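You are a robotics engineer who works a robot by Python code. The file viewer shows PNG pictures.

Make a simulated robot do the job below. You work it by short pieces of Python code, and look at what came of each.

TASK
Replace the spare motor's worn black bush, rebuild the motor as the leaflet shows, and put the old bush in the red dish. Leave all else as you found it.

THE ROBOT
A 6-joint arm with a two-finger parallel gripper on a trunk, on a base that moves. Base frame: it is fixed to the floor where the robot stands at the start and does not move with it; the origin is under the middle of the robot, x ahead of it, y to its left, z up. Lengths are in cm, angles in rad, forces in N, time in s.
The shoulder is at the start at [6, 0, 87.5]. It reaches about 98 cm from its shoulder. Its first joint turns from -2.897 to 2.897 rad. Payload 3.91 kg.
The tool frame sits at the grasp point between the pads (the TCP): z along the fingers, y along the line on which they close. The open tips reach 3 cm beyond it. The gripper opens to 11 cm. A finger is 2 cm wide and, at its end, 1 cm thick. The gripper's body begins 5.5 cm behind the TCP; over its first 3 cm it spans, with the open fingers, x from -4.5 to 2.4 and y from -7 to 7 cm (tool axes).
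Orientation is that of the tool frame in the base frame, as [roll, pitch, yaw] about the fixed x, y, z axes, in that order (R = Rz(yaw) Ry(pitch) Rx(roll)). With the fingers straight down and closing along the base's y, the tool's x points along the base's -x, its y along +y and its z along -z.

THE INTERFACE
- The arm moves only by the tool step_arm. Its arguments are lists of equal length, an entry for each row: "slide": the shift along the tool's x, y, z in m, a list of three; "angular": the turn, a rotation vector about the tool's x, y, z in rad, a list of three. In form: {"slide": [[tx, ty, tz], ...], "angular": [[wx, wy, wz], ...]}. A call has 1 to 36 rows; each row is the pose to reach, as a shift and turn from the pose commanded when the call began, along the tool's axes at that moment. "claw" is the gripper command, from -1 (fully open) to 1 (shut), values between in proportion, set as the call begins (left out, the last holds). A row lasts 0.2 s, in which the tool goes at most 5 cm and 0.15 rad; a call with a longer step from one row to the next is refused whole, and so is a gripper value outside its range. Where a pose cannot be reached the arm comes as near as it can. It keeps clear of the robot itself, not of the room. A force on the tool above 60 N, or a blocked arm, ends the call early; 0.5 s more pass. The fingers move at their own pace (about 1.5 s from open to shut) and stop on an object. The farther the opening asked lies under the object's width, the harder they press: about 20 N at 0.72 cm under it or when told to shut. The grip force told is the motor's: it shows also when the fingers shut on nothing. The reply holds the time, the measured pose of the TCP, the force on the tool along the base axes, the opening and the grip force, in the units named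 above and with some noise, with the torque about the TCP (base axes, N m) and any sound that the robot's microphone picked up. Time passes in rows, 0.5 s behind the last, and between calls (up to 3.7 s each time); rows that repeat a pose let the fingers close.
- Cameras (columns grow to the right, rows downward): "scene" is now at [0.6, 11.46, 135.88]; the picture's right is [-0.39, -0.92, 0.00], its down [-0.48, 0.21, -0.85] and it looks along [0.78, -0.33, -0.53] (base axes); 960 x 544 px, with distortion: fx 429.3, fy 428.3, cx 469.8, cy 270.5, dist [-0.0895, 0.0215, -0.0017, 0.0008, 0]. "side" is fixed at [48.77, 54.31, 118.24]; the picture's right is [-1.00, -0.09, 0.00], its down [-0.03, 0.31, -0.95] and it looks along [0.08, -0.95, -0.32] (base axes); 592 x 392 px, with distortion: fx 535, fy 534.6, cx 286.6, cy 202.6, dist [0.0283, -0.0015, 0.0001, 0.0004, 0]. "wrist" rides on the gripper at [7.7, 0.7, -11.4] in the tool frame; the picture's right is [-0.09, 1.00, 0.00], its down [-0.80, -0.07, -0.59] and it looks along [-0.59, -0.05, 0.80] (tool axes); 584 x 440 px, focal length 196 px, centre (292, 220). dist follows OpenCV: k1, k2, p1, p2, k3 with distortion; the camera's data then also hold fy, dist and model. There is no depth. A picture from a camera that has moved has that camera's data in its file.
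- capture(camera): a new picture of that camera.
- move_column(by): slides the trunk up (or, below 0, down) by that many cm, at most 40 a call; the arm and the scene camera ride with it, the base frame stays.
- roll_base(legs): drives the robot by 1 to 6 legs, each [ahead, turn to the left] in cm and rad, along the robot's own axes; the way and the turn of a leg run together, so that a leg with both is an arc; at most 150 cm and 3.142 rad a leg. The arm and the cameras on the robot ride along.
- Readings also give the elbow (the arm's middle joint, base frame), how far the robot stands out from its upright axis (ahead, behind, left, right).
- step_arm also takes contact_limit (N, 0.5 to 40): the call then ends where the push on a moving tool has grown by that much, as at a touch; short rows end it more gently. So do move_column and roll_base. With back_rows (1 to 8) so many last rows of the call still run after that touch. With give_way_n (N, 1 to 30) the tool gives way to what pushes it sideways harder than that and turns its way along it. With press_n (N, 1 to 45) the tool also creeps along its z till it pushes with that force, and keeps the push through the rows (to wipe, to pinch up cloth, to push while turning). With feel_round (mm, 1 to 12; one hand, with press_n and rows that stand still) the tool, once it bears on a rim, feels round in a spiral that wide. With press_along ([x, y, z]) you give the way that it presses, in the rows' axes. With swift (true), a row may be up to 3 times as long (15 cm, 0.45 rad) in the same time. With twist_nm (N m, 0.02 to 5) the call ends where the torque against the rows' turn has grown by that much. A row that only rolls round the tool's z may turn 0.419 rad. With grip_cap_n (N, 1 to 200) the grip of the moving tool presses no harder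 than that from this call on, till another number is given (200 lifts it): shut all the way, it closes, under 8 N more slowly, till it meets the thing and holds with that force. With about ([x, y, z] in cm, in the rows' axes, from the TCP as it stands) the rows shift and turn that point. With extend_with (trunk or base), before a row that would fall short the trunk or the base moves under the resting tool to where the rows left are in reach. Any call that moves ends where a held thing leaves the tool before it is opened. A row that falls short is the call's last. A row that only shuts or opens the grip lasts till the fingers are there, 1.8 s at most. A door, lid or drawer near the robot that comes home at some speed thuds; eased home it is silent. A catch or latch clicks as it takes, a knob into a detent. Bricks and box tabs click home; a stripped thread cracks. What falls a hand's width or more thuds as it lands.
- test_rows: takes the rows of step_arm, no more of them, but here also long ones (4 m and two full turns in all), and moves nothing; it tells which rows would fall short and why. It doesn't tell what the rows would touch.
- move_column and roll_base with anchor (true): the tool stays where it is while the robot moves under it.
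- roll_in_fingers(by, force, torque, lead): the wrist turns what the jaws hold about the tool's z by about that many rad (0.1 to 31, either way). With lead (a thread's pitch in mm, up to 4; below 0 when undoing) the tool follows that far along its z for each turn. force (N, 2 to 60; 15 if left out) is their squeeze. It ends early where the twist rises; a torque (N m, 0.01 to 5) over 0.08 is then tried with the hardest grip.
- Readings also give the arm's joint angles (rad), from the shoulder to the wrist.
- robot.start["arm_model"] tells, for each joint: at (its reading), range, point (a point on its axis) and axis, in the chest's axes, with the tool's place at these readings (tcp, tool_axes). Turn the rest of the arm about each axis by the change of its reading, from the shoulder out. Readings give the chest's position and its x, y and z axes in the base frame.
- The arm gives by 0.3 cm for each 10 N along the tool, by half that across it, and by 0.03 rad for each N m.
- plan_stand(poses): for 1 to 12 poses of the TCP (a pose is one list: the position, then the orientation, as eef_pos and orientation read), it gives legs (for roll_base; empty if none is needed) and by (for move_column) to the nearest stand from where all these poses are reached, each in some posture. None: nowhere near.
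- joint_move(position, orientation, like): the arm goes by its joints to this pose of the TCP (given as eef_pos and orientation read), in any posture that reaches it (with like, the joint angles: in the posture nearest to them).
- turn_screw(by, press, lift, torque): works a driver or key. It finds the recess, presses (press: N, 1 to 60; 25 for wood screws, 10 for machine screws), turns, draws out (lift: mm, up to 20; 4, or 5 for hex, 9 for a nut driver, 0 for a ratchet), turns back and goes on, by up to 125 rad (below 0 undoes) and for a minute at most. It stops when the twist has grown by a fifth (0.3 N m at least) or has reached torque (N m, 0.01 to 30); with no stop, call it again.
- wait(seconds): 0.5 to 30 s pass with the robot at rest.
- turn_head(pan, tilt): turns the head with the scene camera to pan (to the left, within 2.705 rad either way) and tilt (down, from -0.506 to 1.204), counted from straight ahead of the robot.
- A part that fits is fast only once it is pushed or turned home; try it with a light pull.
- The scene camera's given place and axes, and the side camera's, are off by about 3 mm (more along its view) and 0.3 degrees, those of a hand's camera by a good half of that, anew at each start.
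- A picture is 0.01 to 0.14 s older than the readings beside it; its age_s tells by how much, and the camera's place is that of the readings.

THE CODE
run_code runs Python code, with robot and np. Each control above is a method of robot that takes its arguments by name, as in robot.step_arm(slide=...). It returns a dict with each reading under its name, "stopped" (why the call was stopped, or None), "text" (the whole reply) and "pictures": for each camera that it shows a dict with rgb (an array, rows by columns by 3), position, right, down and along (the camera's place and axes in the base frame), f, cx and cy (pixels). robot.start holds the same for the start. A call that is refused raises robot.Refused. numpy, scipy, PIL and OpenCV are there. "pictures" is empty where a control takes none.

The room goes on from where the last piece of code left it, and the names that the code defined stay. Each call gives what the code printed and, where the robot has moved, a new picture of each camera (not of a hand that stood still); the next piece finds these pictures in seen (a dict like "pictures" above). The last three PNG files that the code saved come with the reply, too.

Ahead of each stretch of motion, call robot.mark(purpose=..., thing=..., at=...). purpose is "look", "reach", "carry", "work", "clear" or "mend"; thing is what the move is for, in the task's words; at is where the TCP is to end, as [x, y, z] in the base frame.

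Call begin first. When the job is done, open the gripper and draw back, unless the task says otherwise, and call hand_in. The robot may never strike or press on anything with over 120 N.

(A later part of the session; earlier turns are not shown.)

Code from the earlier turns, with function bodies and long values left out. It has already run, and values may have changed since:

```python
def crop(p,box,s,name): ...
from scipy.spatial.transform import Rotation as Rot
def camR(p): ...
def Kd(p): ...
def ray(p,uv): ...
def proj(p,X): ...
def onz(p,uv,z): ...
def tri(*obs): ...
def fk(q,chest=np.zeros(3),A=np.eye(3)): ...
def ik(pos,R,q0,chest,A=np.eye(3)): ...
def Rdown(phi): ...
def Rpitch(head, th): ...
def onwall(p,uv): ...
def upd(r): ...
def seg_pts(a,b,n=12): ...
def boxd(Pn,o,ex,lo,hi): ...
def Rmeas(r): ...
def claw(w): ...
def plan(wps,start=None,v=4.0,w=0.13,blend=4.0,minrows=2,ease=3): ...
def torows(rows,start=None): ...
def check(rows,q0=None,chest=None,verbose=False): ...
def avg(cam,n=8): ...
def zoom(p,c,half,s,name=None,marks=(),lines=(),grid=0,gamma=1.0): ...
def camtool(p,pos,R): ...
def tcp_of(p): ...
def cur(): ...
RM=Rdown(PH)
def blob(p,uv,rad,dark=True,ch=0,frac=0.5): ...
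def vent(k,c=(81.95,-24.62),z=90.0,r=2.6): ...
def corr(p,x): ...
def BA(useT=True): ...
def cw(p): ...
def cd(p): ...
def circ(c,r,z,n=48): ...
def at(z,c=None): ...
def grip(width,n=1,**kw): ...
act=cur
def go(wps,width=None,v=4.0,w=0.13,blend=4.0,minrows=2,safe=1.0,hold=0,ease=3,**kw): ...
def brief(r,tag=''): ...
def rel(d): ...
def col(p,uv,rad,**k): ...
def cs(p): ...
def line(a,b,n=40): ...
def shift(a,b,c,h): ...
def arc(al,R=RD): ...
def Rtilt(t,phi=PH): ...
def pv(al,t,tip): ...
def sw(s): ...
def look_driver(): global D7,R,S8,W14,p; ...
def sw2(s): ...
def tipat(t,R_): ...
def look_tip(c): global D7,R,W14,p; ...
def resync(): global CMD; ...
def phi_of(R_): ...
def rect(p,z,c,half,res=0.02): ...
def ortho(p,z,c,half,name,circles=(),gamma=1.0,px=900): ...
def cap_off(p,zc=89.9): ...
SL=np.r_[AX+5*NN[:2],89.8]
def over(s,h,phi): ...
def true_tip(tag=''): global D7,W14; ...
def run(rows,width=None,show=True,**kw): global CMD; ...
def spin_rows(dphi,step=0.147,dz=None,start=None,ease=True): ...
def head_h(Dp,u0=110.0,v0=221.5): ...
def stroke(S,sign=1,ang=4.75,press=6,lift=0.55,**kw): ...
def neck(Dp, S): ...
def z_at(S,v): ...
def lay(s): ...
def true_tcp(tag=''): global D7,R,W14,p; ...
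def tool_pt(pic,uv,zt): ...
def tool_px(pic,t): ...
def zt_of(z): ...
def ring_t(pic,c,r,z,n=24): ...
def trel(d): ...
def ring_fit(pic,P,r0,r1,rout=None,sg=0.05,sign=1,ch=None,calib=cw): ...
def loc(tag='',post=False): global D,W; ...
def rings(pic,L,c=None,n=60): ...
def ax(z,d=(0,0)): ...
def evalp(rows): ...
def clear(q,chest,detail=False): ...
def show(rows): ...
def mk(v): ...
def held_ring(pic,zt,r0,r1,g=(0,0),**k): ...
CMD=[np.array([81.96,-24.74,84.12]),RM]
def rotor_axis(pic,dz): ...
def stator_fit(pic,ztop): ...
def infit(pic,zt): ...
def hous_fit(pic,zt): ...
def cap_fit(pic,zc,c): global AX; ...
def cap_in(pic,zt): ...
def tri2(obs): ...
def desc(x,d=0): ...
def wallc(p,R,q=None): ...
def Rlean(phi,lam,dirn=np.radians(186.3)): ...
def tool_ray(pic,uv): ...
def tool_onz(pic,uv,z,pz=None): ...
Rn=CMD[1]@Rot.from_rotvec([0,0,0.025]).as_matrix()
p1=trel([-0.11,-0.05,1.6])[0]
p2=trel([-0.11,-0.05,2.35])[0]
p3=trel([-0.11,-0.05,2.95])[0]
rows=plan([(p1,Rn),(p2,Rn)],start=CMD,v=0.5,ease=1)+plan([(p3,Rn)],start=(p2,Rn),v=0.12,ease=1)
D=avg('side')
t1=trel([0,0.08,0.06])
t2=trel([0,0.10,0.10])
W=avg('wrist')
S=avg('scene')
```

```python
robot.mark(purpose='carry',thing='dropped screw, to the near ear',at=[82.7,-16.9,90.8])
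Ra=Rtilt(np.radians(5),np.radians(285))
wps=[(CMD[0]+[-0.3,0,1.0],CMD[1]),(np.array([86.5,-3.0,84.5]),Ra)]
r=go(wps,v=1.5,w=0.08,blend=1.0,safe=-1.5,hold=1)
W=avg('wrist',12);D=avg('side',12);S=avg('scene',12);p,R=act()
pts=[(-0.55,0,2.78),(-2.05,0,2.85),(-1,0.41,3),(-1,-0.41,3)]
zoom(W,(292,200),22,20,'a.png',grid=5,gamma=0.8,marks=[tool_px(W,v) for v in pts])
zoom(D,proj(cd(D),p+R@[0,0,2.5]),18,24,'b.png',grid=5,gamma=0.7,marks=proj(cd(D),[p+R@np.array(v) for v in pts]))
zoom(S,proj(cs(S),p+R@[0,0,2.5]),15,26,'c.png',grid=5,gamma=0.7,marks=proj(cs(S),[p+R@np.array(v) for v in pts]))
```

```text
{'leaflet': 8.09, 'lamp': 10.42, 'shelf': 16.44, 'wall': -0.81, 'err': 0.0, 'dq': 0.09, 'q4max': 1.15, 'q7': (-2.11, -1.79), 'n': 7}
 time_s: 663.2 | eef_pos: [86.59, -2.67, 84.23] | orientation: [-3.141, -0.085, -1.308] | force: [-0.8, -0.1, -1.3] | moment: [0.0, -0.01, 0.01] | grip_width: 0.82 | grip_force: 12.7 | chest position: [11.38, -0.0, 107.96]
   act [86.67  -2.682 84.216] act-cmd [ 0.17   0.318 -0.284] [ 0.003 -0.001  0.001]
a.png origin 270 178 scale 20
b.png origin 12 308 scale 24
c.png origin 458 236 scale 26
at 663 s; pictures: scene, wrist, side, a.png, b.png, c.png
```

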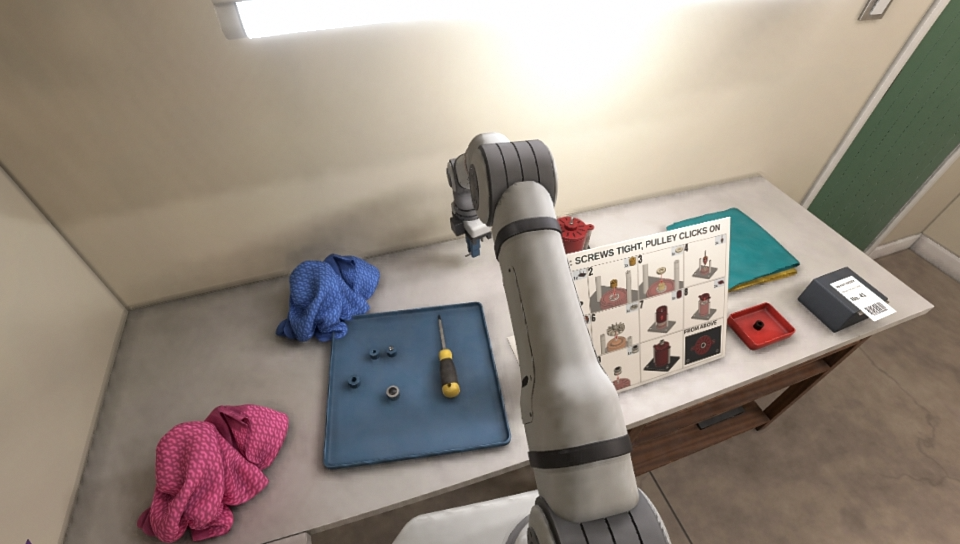

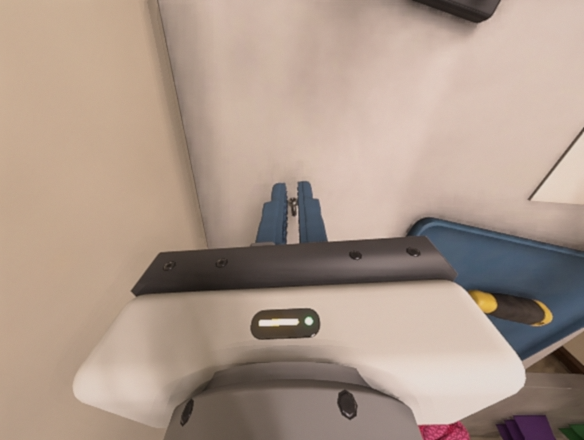

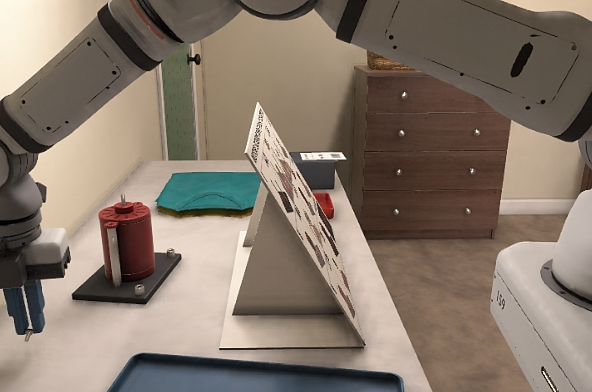

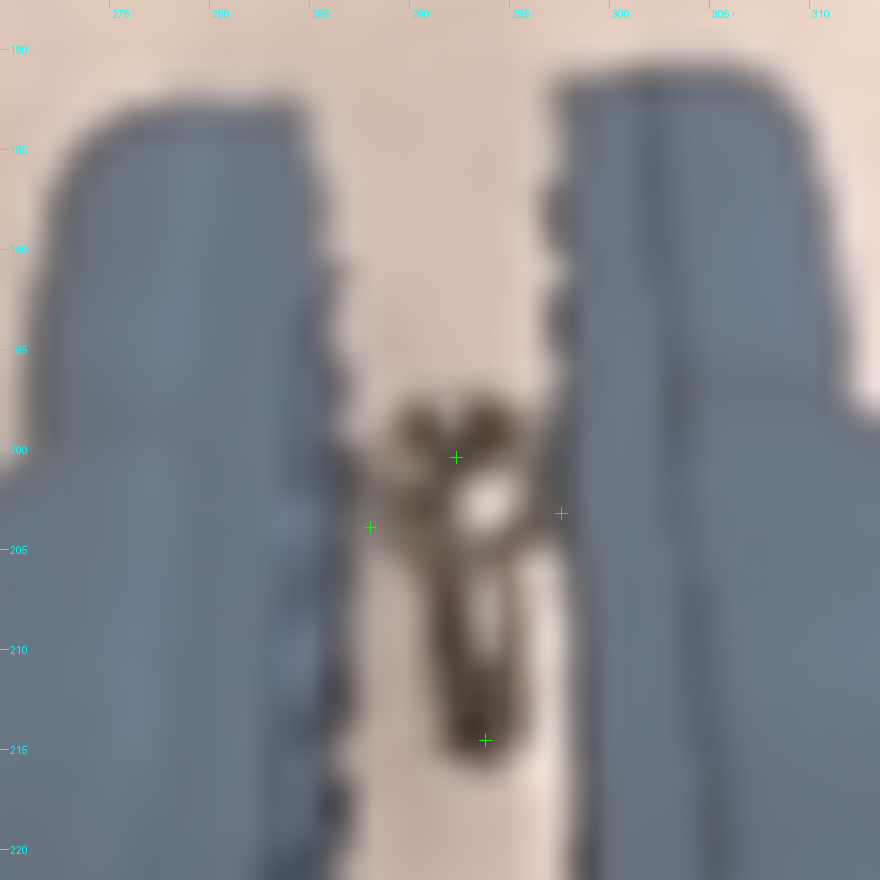

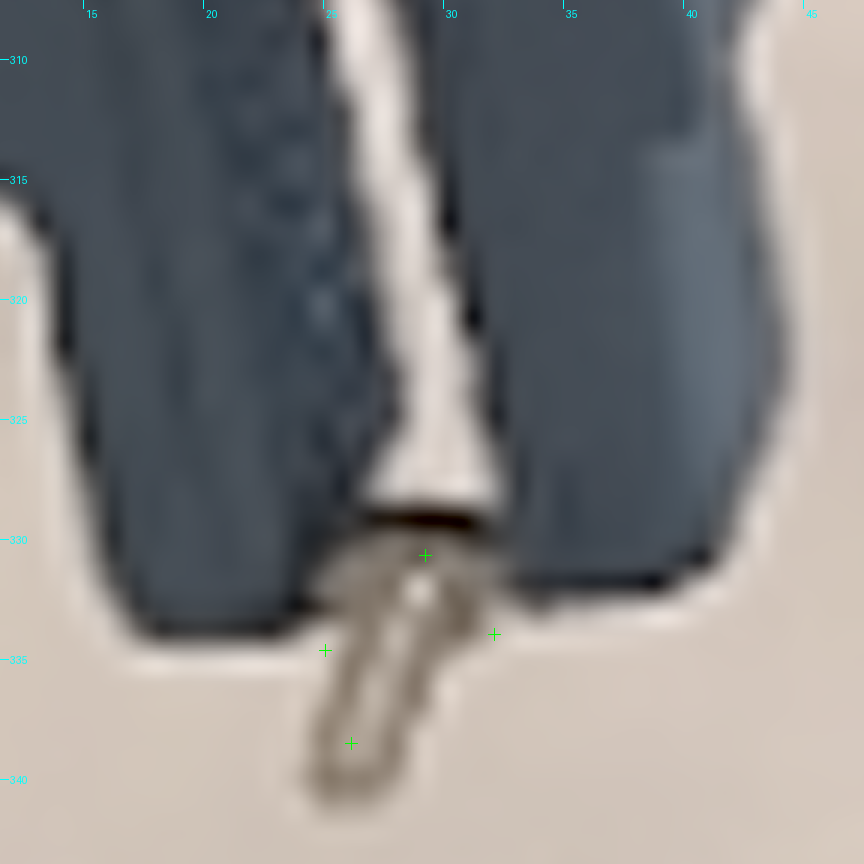

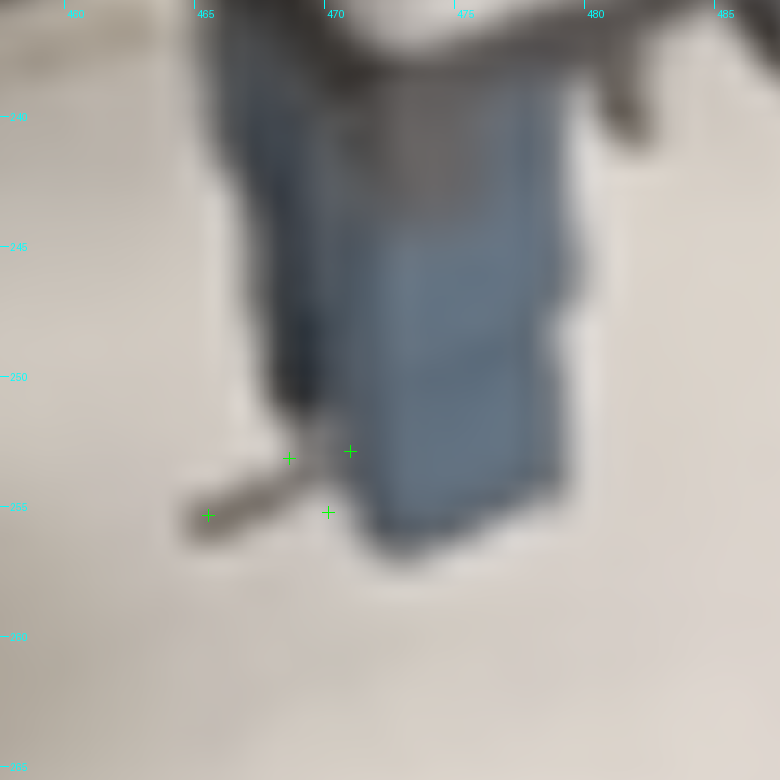

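```python
TIP=np.array([-2.11,0,2.94]);Ri=Rtilt(np.radians(84.4),np.radians(258))
def tipat(P): return (np.array(P,float)-Ri@TIP,Ri)
HL=np.array([SL[0],SL[1],89.45])
hov=tipat(HL+[-0.05,-0.15,1.0])
wps=[(np.array([84.5,-7.0,89.5]),Rtilt(np.radians(45),np.radians(268))),(hov[0]+[0.6,3.0,0.8],Ri),hov]
rows=plan(wps,start=CMD,v=2,w=0.1,blend=2);print(len(rows),min(min(wallc(*r_)) for r_ in rows),hov[0])
r=go(wps,v=2,w=0.1,blend=2,safe=0.5,hold=1)
def look_ins(tag=''):
    global W,D,S,p,R
    W=avg('wrist',12);D=avg('side',12);S=avg('scene',12);p,R=act();tp=p+R@TIP;print('tip by pose',tp,'off',tp-HL)
    zoom(W,(293,215),22,20,'a.png',grid=5,gamma=0.8,marks=proj(cw(W),[tp,HL]))
    zoom(D,proj(cd(D),HL+[0,0,0.7]),18,24,'b.png',grid=5,gamma=0.7,marks=proj(cd(D),[tp,HL]))
    zoom(S,proj(cs(S),HL+[0,0,0.7]),15,26,'c.png',grid=5,gamma=0.7,marks=proj(cs(S),[tp,HL]))
look_ins()
```

```text
19 2.0 [ 82.792 -17.102  92.837]
{'leaflet': 5.97, 'lamp': 9.3, 'shelf': 15.27, 'wall': 1.1, 'err': 0.0, 'dq': 0.12, 'q4max': 1.2, 'q7': (-1.75, -0.83), 'n': 19}
 time_s: 667.4 | eef_pos: [82.91, -16.91, 92.68] | orientation: [-3.129, -1.466, -1.795] | force: [0.1, -0.2, -0.6] | moment: [0.0, 0.03, 0.0] | grip_width: 0.82 | grip_force: 12.7 | chest position: [11.38, -0.01, 107.96]
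   act [ 82.946 -16.968  92.467] act-cmd [ 0.153  0.135 -0.37 ] [ 0.005 -0.003 -0.002]
tip by pose [ 82.381 -19.616  90.066] off [ 0.105 -0.003  0.616]
a.png origin 271 193 scale 20
b.png origin 92 202 scale 24
c.png origin 534 213 scale 26
at 667 s; pictures: scene, wrist, side, a.png, b.png, c.png
```

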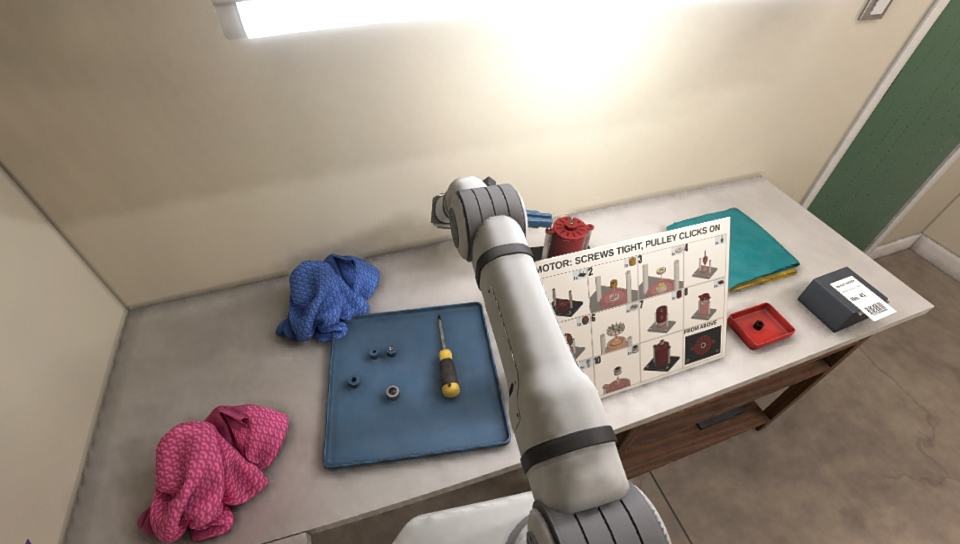

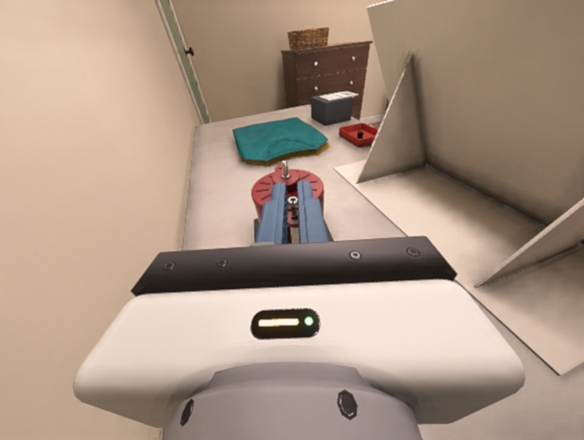

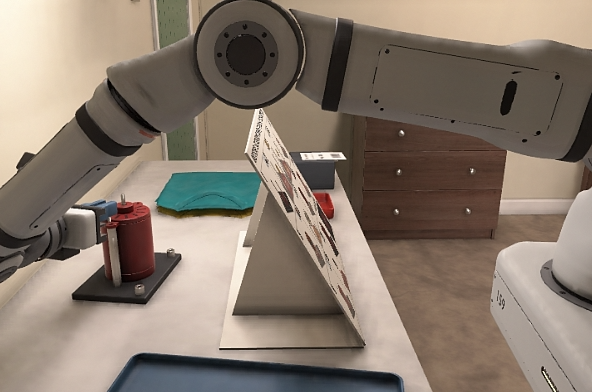

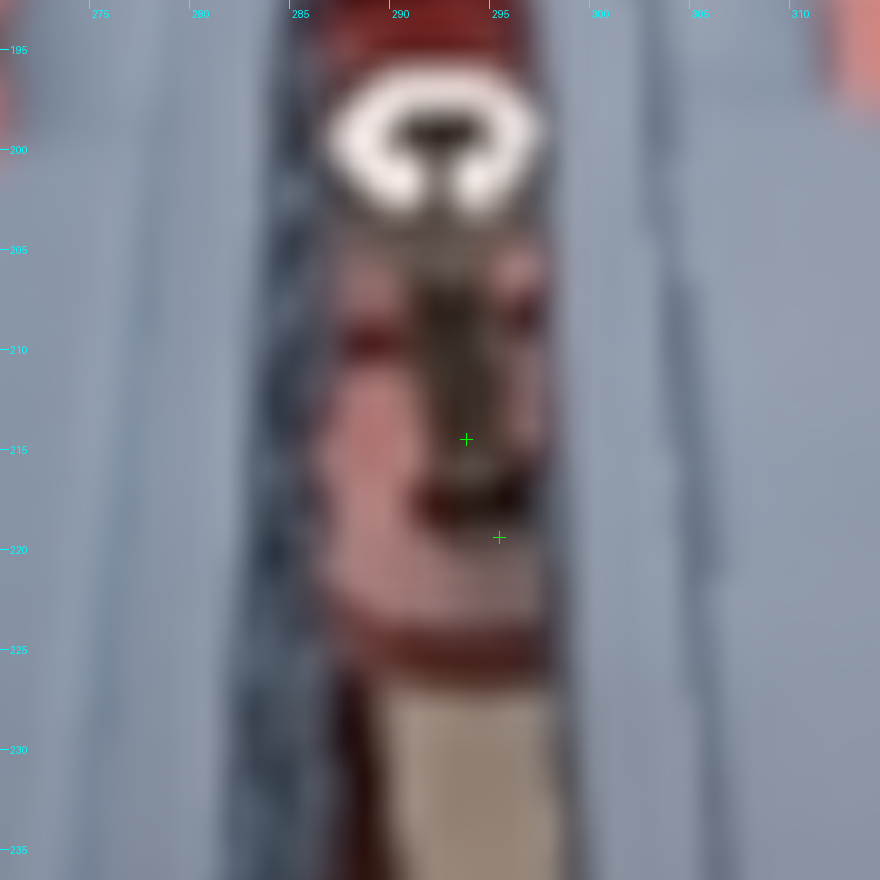

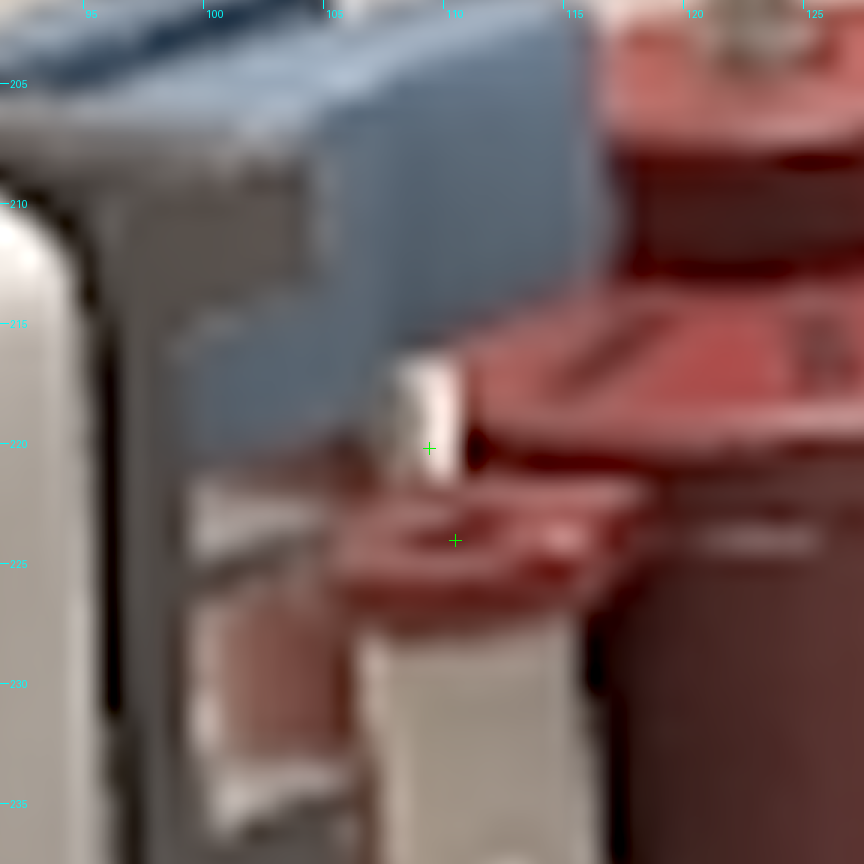

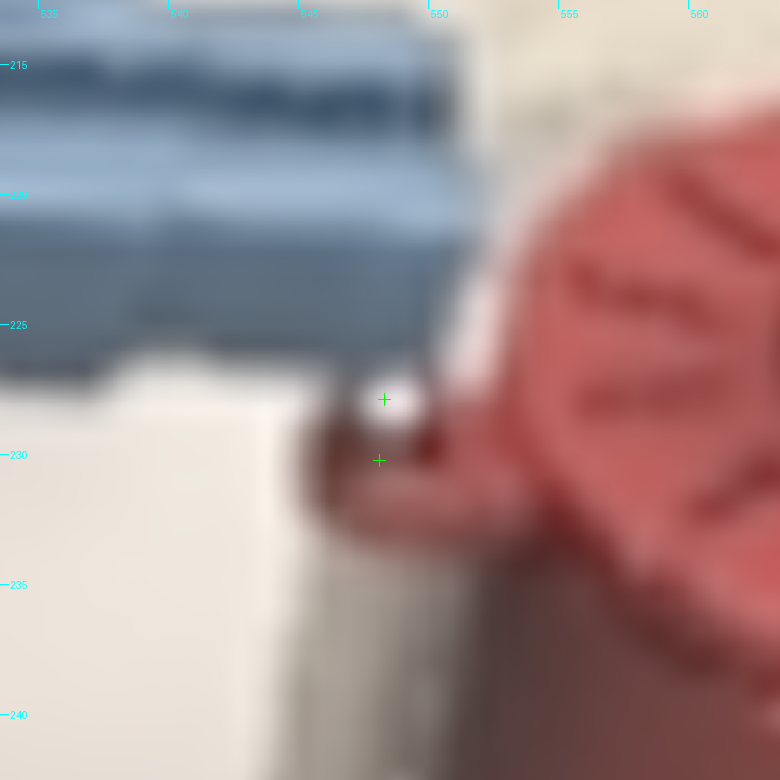

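```python
r=go([rel([-0.11,-0.08,-0.1]),rel([-0.11,-0.08,-0.27])],v=0.15,ease=1,hold=1,safe=0.5,contact_limit=2.0)
look_ins()
```

```text
{'leaflet': 5.85, 'lamp': 17.63, 'shelf': 23.81, 'wall': 2.89, 'err': 0.0, 'dq': 0.0, 'q4max': 1.02, 'q7': (-0.83, -0.82), 'n': 4}
 time_s: 668.6 | eef_pos: [82.9, -17.07, 92.39] | orientation: [-3.129, -1.466, -1.795] | force: [0.3, 0.0, -1.3] | moment: [0.01, 0.01, 0.02] | grip_width: 0.82 | grip_force: 12.5 | chest position: [11.38, -0.0, 107.96]
   act [ 82.942 -17.084  92.286] act-cmd [ 0.26   0.098 -0.281] [ 0.006 -0.002 -0.005]
tip by pose [ 82.37  -19.728  89.882] off [ 0.093 -0.115  0.432]
a.png origin 271 193 scale 20
b.png origin 92 202 scale 24
c.png origin 534 213 scale 26
at 669 s; pictures: scene, wrist, side, a.png, b.png, c.png
```

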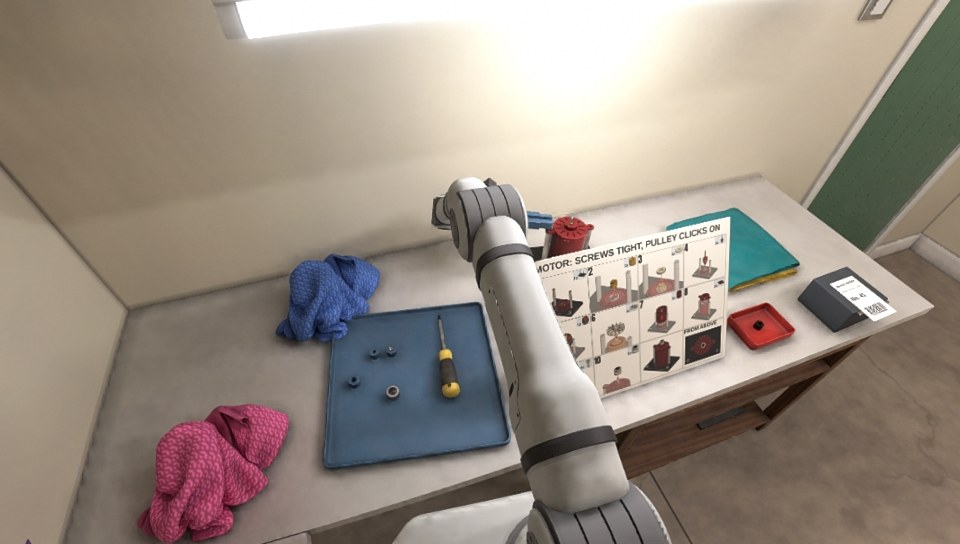

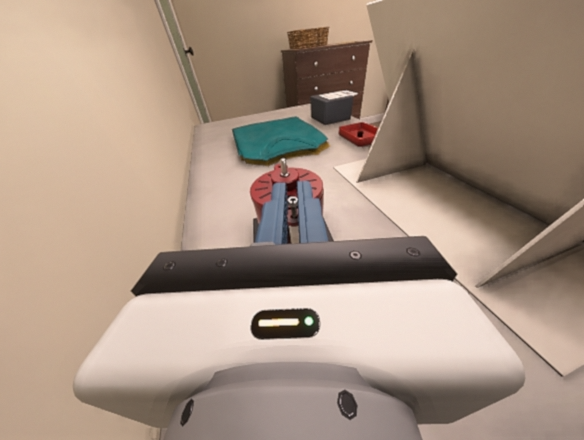

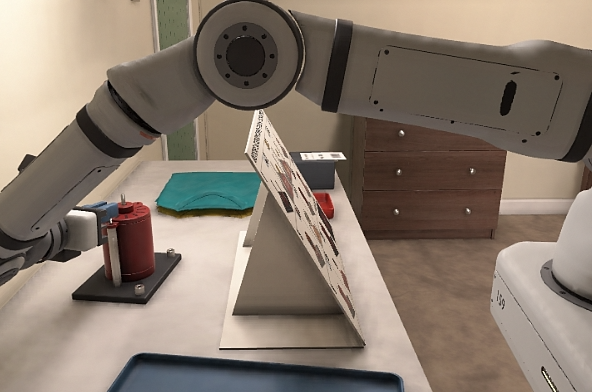

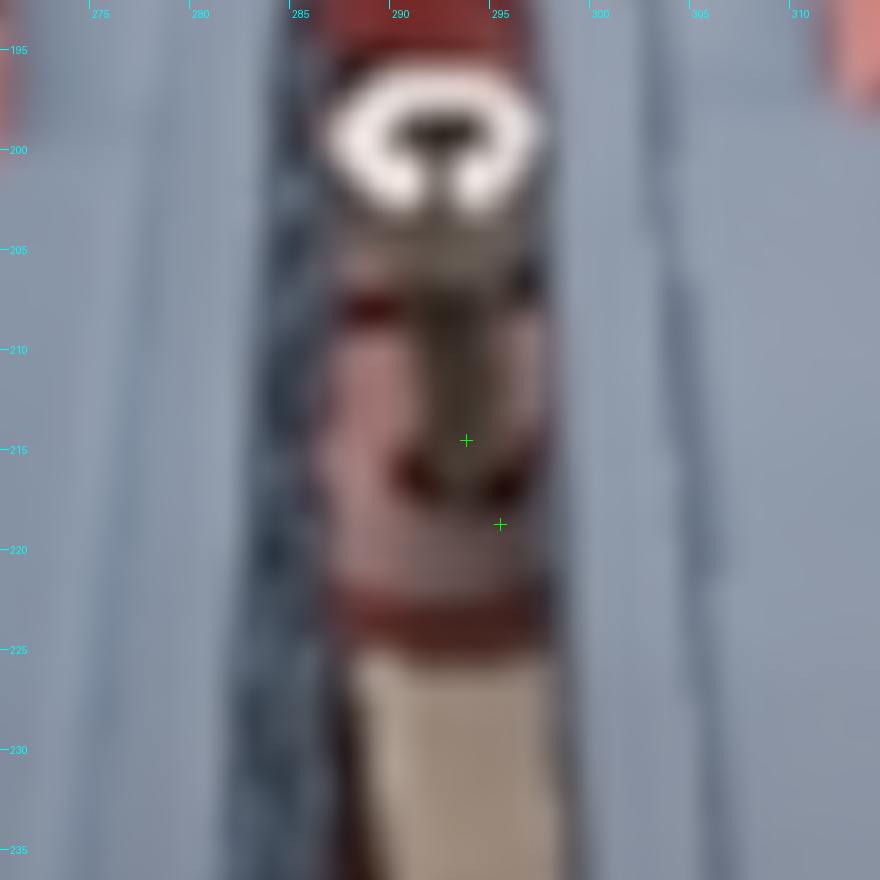

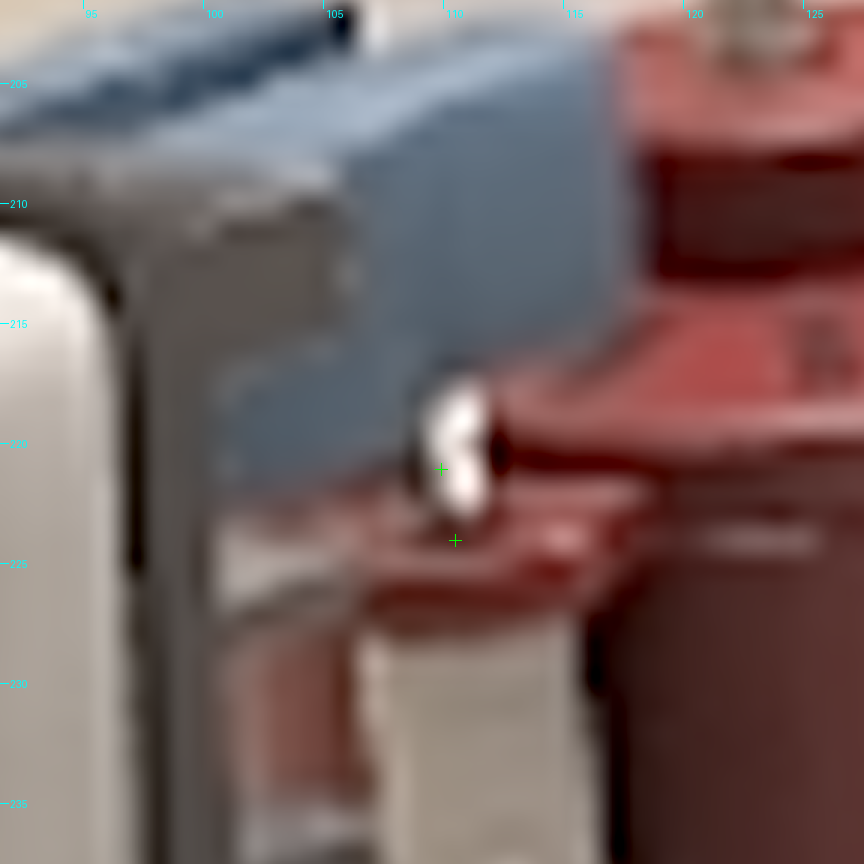

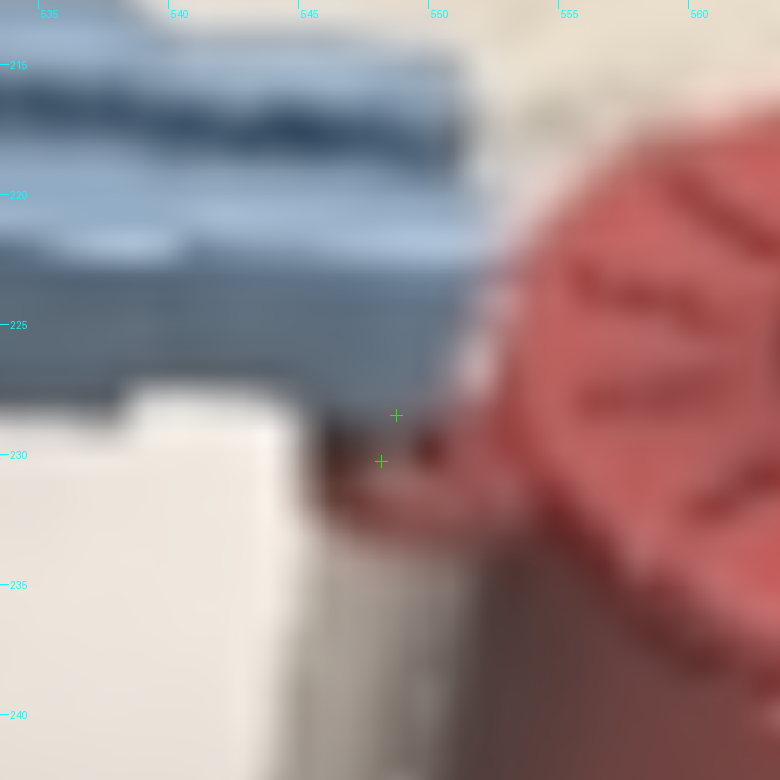

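```python
z0=CMD[0][2]
r=go([rel([0,0,-1.08])],v=0.11,ease=1,hold=1,safe=0.5,contact_limit=2.0)
print('down',z0-CMD[0][2]);look_ins()
```

```text
{'leaflet': 5.35, 'lamp': 17.78, 'shelf': 23.96, 'wall': 2.96, 'err': 0.0, 'dq': 0.0, 'q4max': 1.02, 'q7': (-0.82, -0.81), 'n': 11}
 time_s: 671.3 | eef_pos: [82.9, -17.24, 91.61] | orientation: [-3.131, -1.468, -1.796] | force: [0.0, -0.1, 0.1] | moment: [0.0, 0.02, 0.0] | grip_width: 0.82 | grip_force: 12.4 | chest position: [11.39, -0.0, 107.96] | stopped in row 11: the force on the tool changed by as much as was asked; the commanded pose now lies on the row's line, as far along as the tool got
   act [ 82.867 -17.     91.474] act-cmd [ 0.185  0.182 -0.013] [ 0.005 -0.    -0.004]
   cmd on line [ 82.682 -17.182  91.542]
down 1.0244117647058744
tip by pose [ 82.292 -19.646  89.073] off [ 0.016 -0.033 -0.377]
a.png origin 271 193 scale 20
b.png origin 92 202 scale 24
c.png origin 534 213 scale 26
at 671 s; pictures: scene, wrist, side, a.png, b.png, c.png
```

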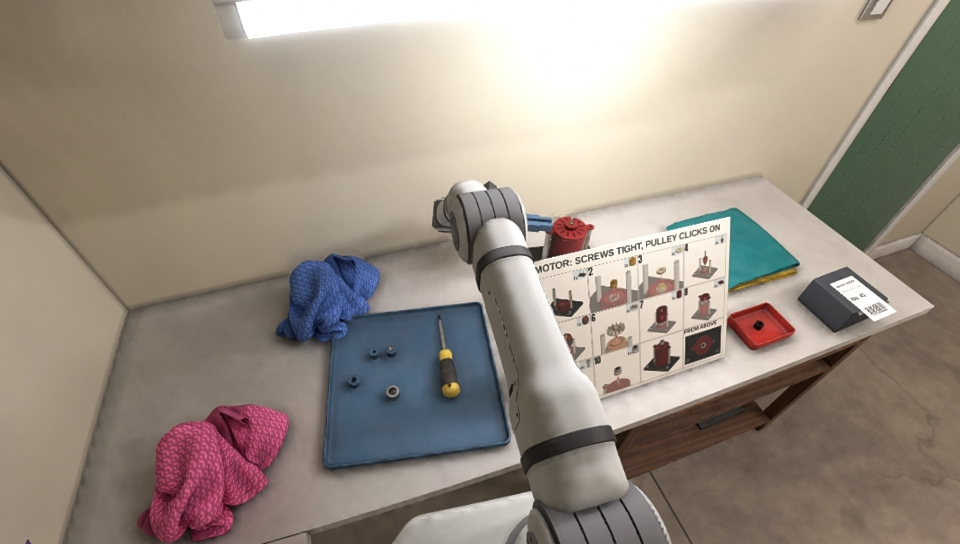

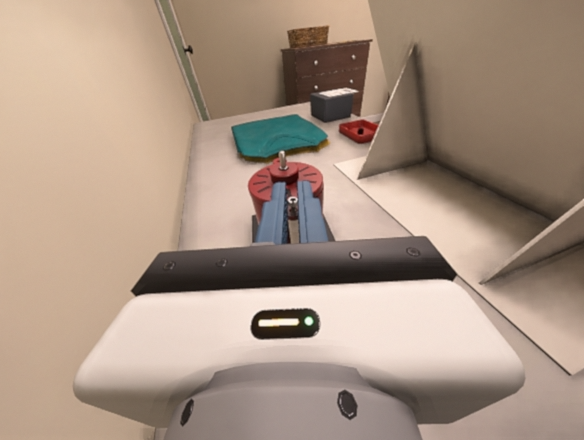

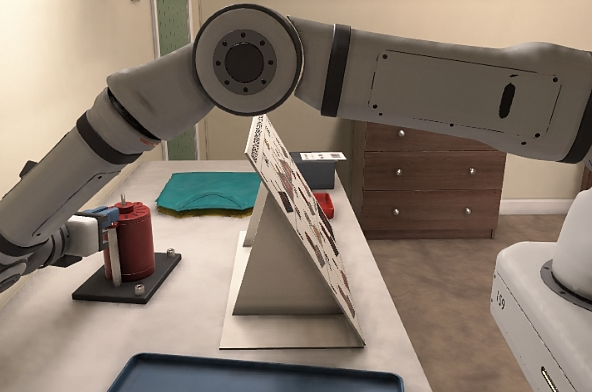

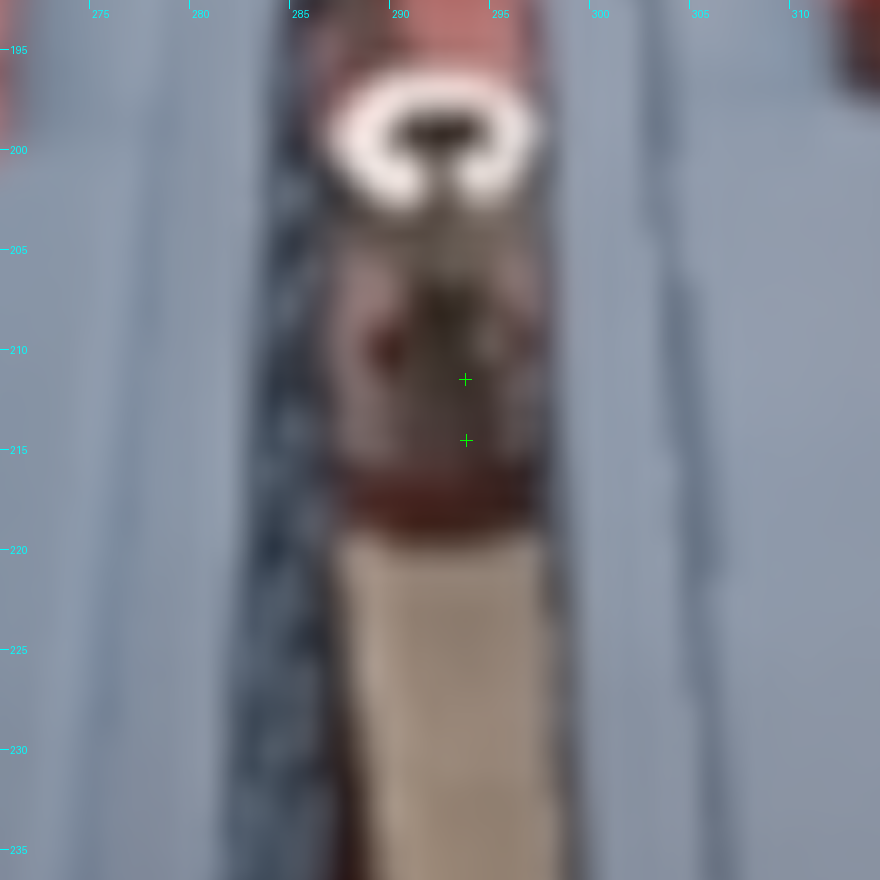

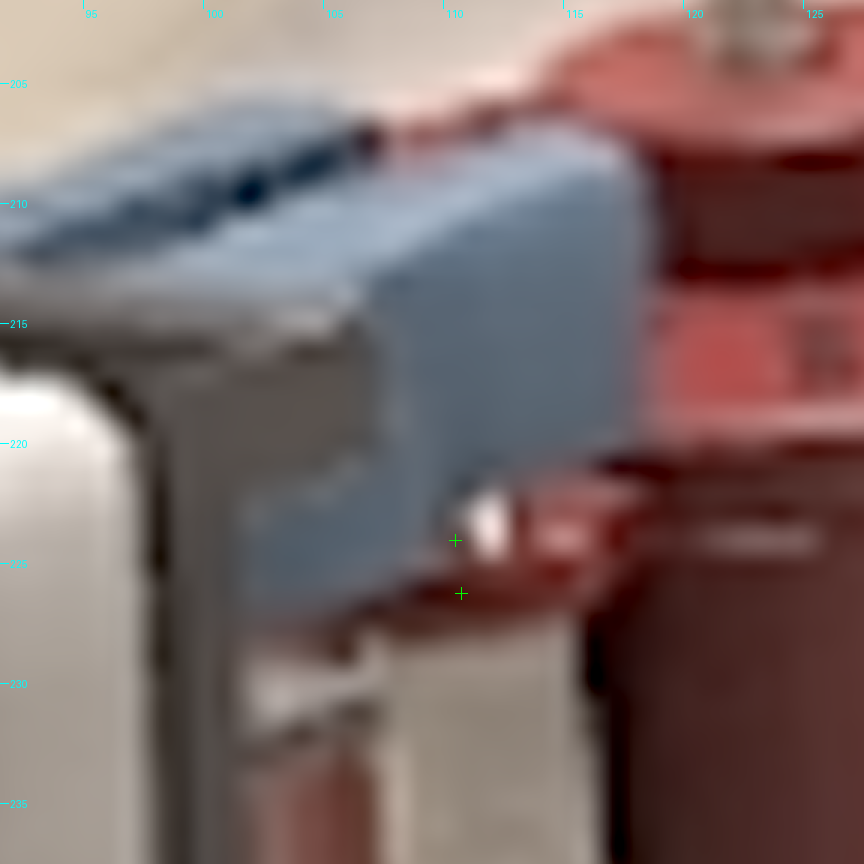

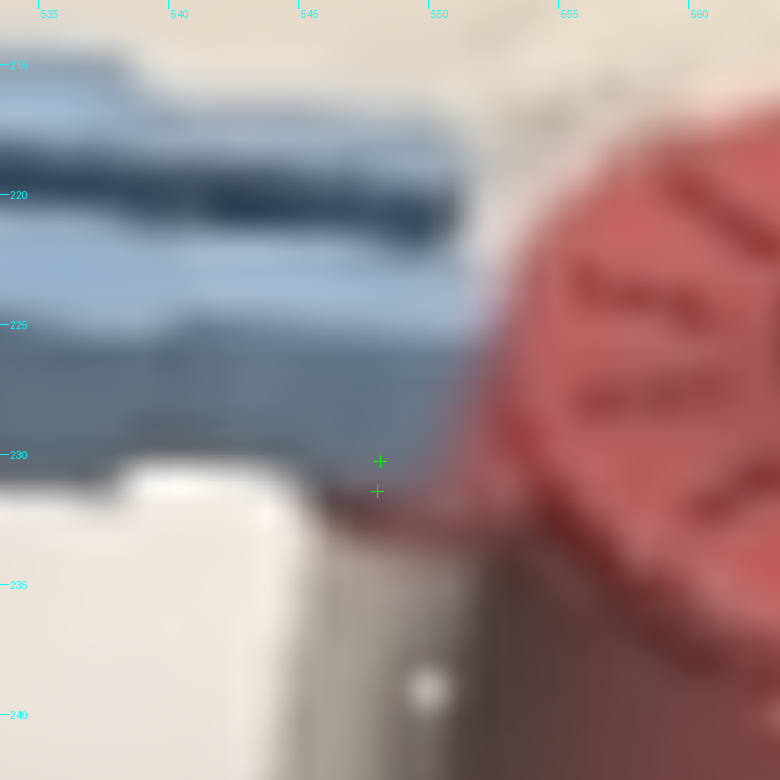

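```python
z0=CMD[0][2];Wp,Dp=W,D
r=go([rel([0,0,-0.38])],v=0.08,ease=1,hold=2,safe=0.5,contact_limit=4.0)
print('down',z0-CMD[0][2]);look_ins()
```

```text
{'leaflet': 5.21, 'lamp': 18.54, 'shelf': 24.73, 'wall': 2.96, 'err': 0.0, 'dq': 0.0, 'q4max': 1.01, 'q7': (-0.81, -0.81), 'n': 6}
 time_s: 673.0 | eef_pos: [82.76, -16.95, 91.26] | orientation: [-3.129, -1.469, -1.796] | force: [0.7, -0.3, 1.1] | mean force: [-0.4, 0.32, 0.84] | moment: [-0.03, 0.0, 0.02] | grip_width: 0.82 | grip_force: 13.2 | chest position: [11.37, -0.0, 107.96]
   act [ 82.726 -17.074  91.05 ] act-cmd [ 0.044  0.109 -0.112] [ 0.005  0.    -0.004]
down 0.37999999999999545
tip by pose [ 82.149 -19.721  88.651] off [-0.127 -0.108 -0.799]
a.png origin 271 193 scale 20
b.png origin 92 202 scale 24
c.png origin 534 213 scale 26
at 673 s; pictures: scene, wrist, side, a.png, b.png, c.png
```

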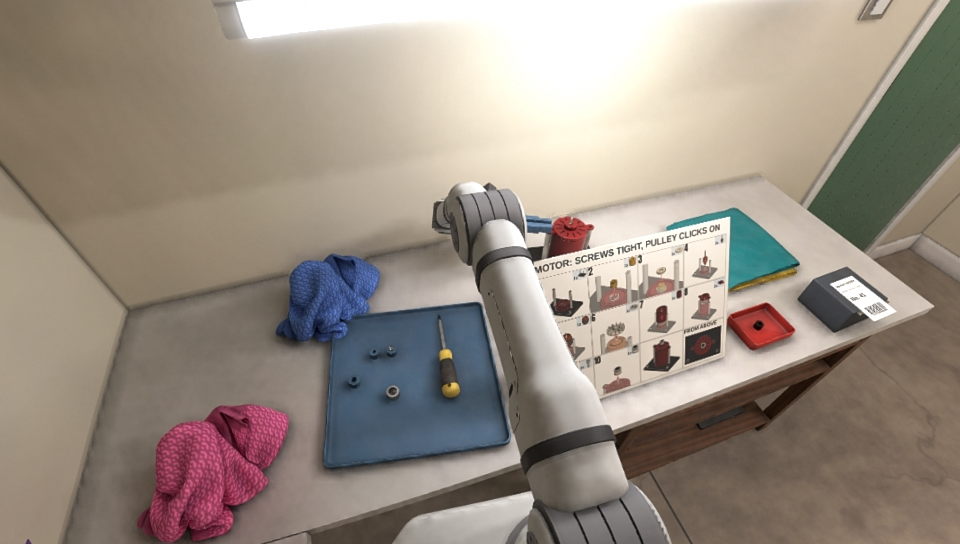

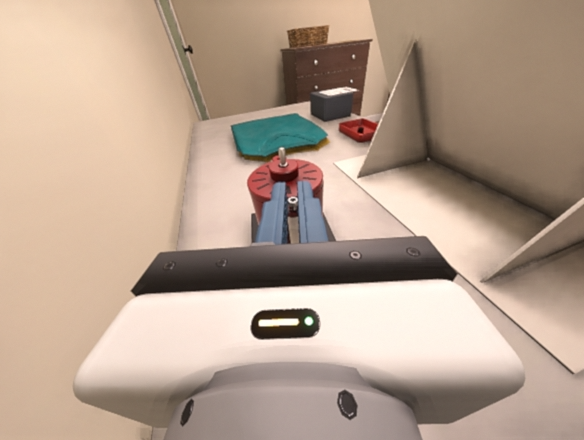

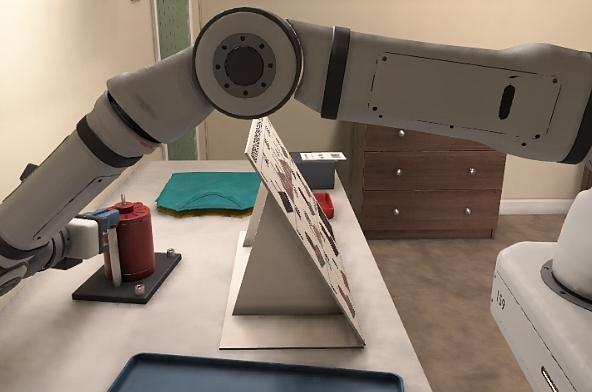

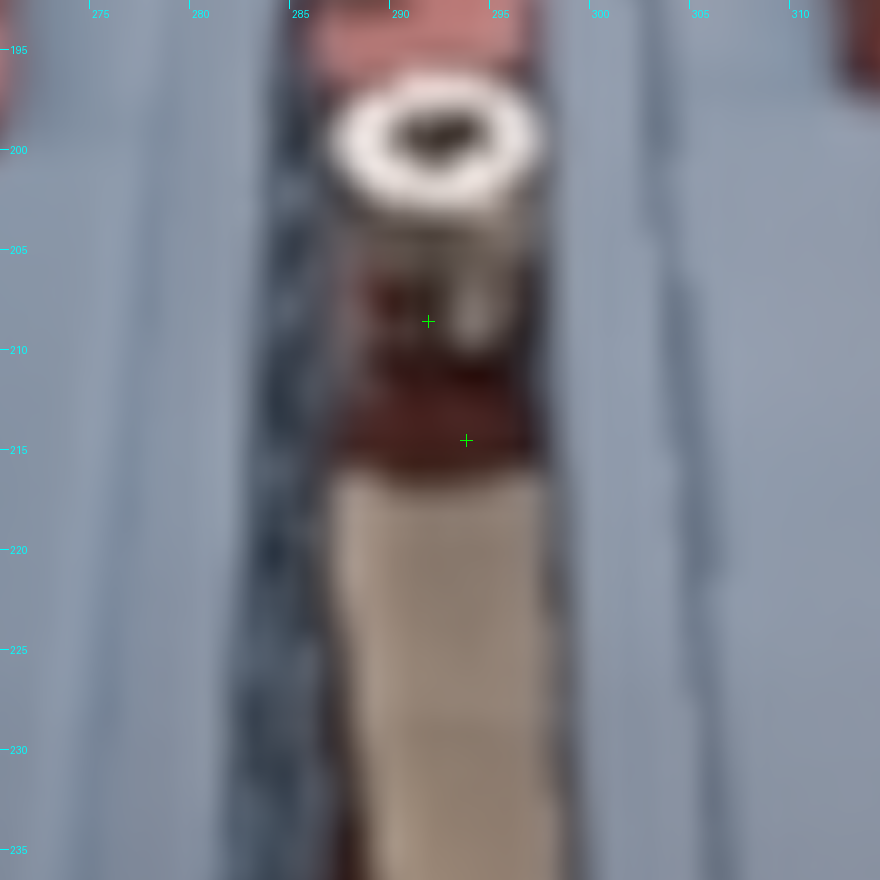

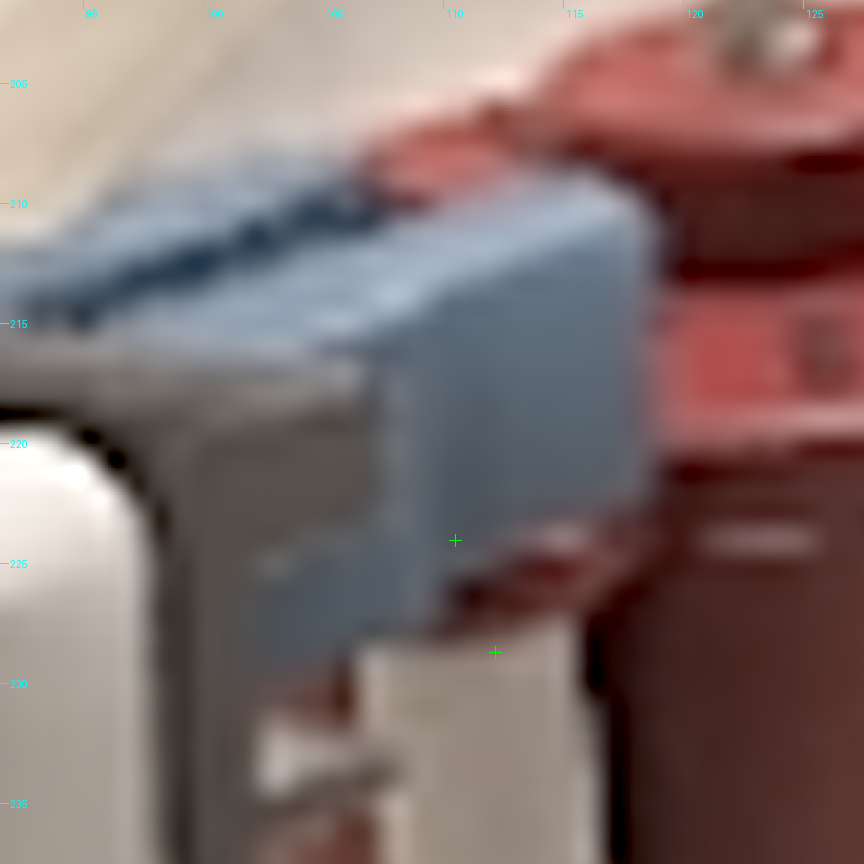

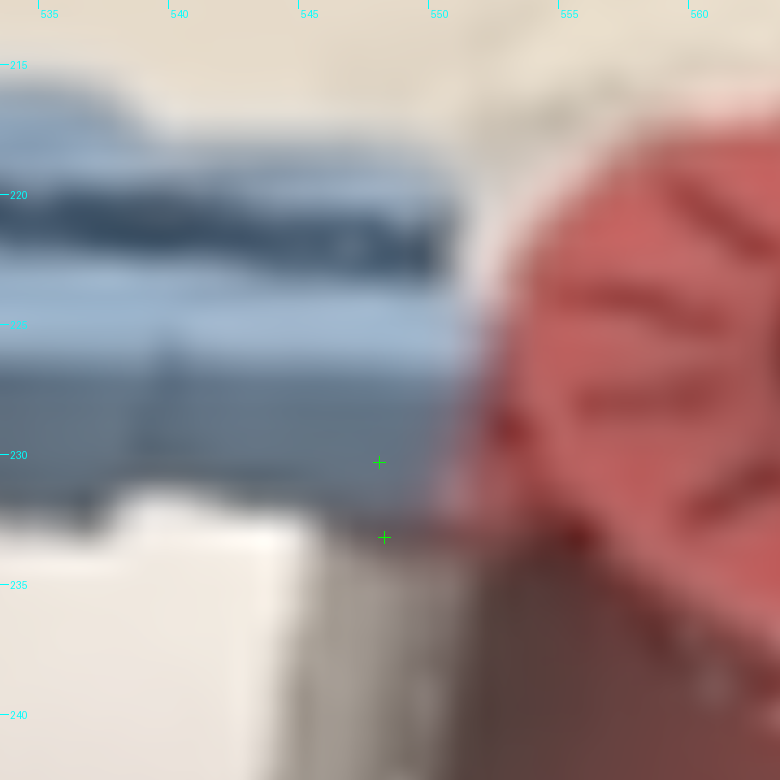

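```python
robot.mark(purpose='clear',thing='near screw',at=[83.2,-14.0,92.5])
r=grip(1.8,n=2)
W=avg('wrist');zoom(W,(293,207),18,24,'a.png',grid=5,gamma=0.8)
H1=np.array([63.59,19.15,80.1])
hv=np.array([H1[0]+0.0,H1[1]+0.25,85.0])-np.array([0.03,0.2,0])
robot.mark(purpose='reach',thing='second screw',at=[float(hv[0]),float(hv[1]),82.87])
wps=[(CMD[0]+[0.5,2.5,1.2],Ri),(np.array([80,-5,94.]),Rtilt(np.radians(48),np.radians(240))),(np.array([72,9,92.]),Rdown(np.radians(175))),(hv+[1.0,-1.0,3.0],Rdown(np.radians(100))),(hv,RM)]
rows=plan(wps,start=CMD,v=4,w=0.14,blend=3);print(len(rows),min(min(wallc(*r_)) for r_ in rows))
r=go(wps,v=4,w=0.14,blend=3,safe=0.5,hold=1)
W=avg('wrist',12);D=avg('side',12)
zoom(W,(292,178),22,20,'b.png',grid=5,gamma=0.8,marks=[proj(cw(W),H1)])
zoom(D,proj(cd(D),HL+[0,0,0.7]),18,24,'c.png',grid=5,gamma=0.7,marks=proj(cd(D),[SL+[0,0,0.32],HL]))
```

```text
time_s: 673.8 | eef_pos: [82.78, -16.95, 91.21] | orientation: [-3.134, -1.467, -1.792] | force: [1.2, 0.0, 0.3] | mean force: [0.03, -0.02, 0.16] | moment: [-0.01, 0.01, -0.01] | grip_width: 1.84 | grip_force: 0.0 | chest position: [11.38, -0.0, 107.96]
   at [ 82.751 -17.064  91.012]
a.png origin 275 189 scale 24
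30 1.2
{'leaflet': 5.72, 'lamp': 5.48, 'shelf': 9.57, 'wall': 1.2, 'err': 0.0, 'dq': 0.16, 'q4max': 1.93, 'q7': (-0.83, 2.02), 'n': 30}
 time_s: 680.1 | eef_pos: [63.69, 19.35, 85.12] | orientation: [-3.139, 0.0, 1.512] | force: [0.7, 0.3, 0.0] | moment: [0.01, -0.02, 0.01] | grip_width: 1.84 | grip_force: 0.0 | chest position: [11.37, 0.01, 107.96]
   act [63.743 19.305 85.312] act-cmd [0.183 0.105 0.312] [ 0.001  0.    -0.002]
b.png origin 270 156 scale 20
c.png origin 92 202 scale 24
at 680 s; pictures: scene, wrist, side, a.png, b.png, c.png
```

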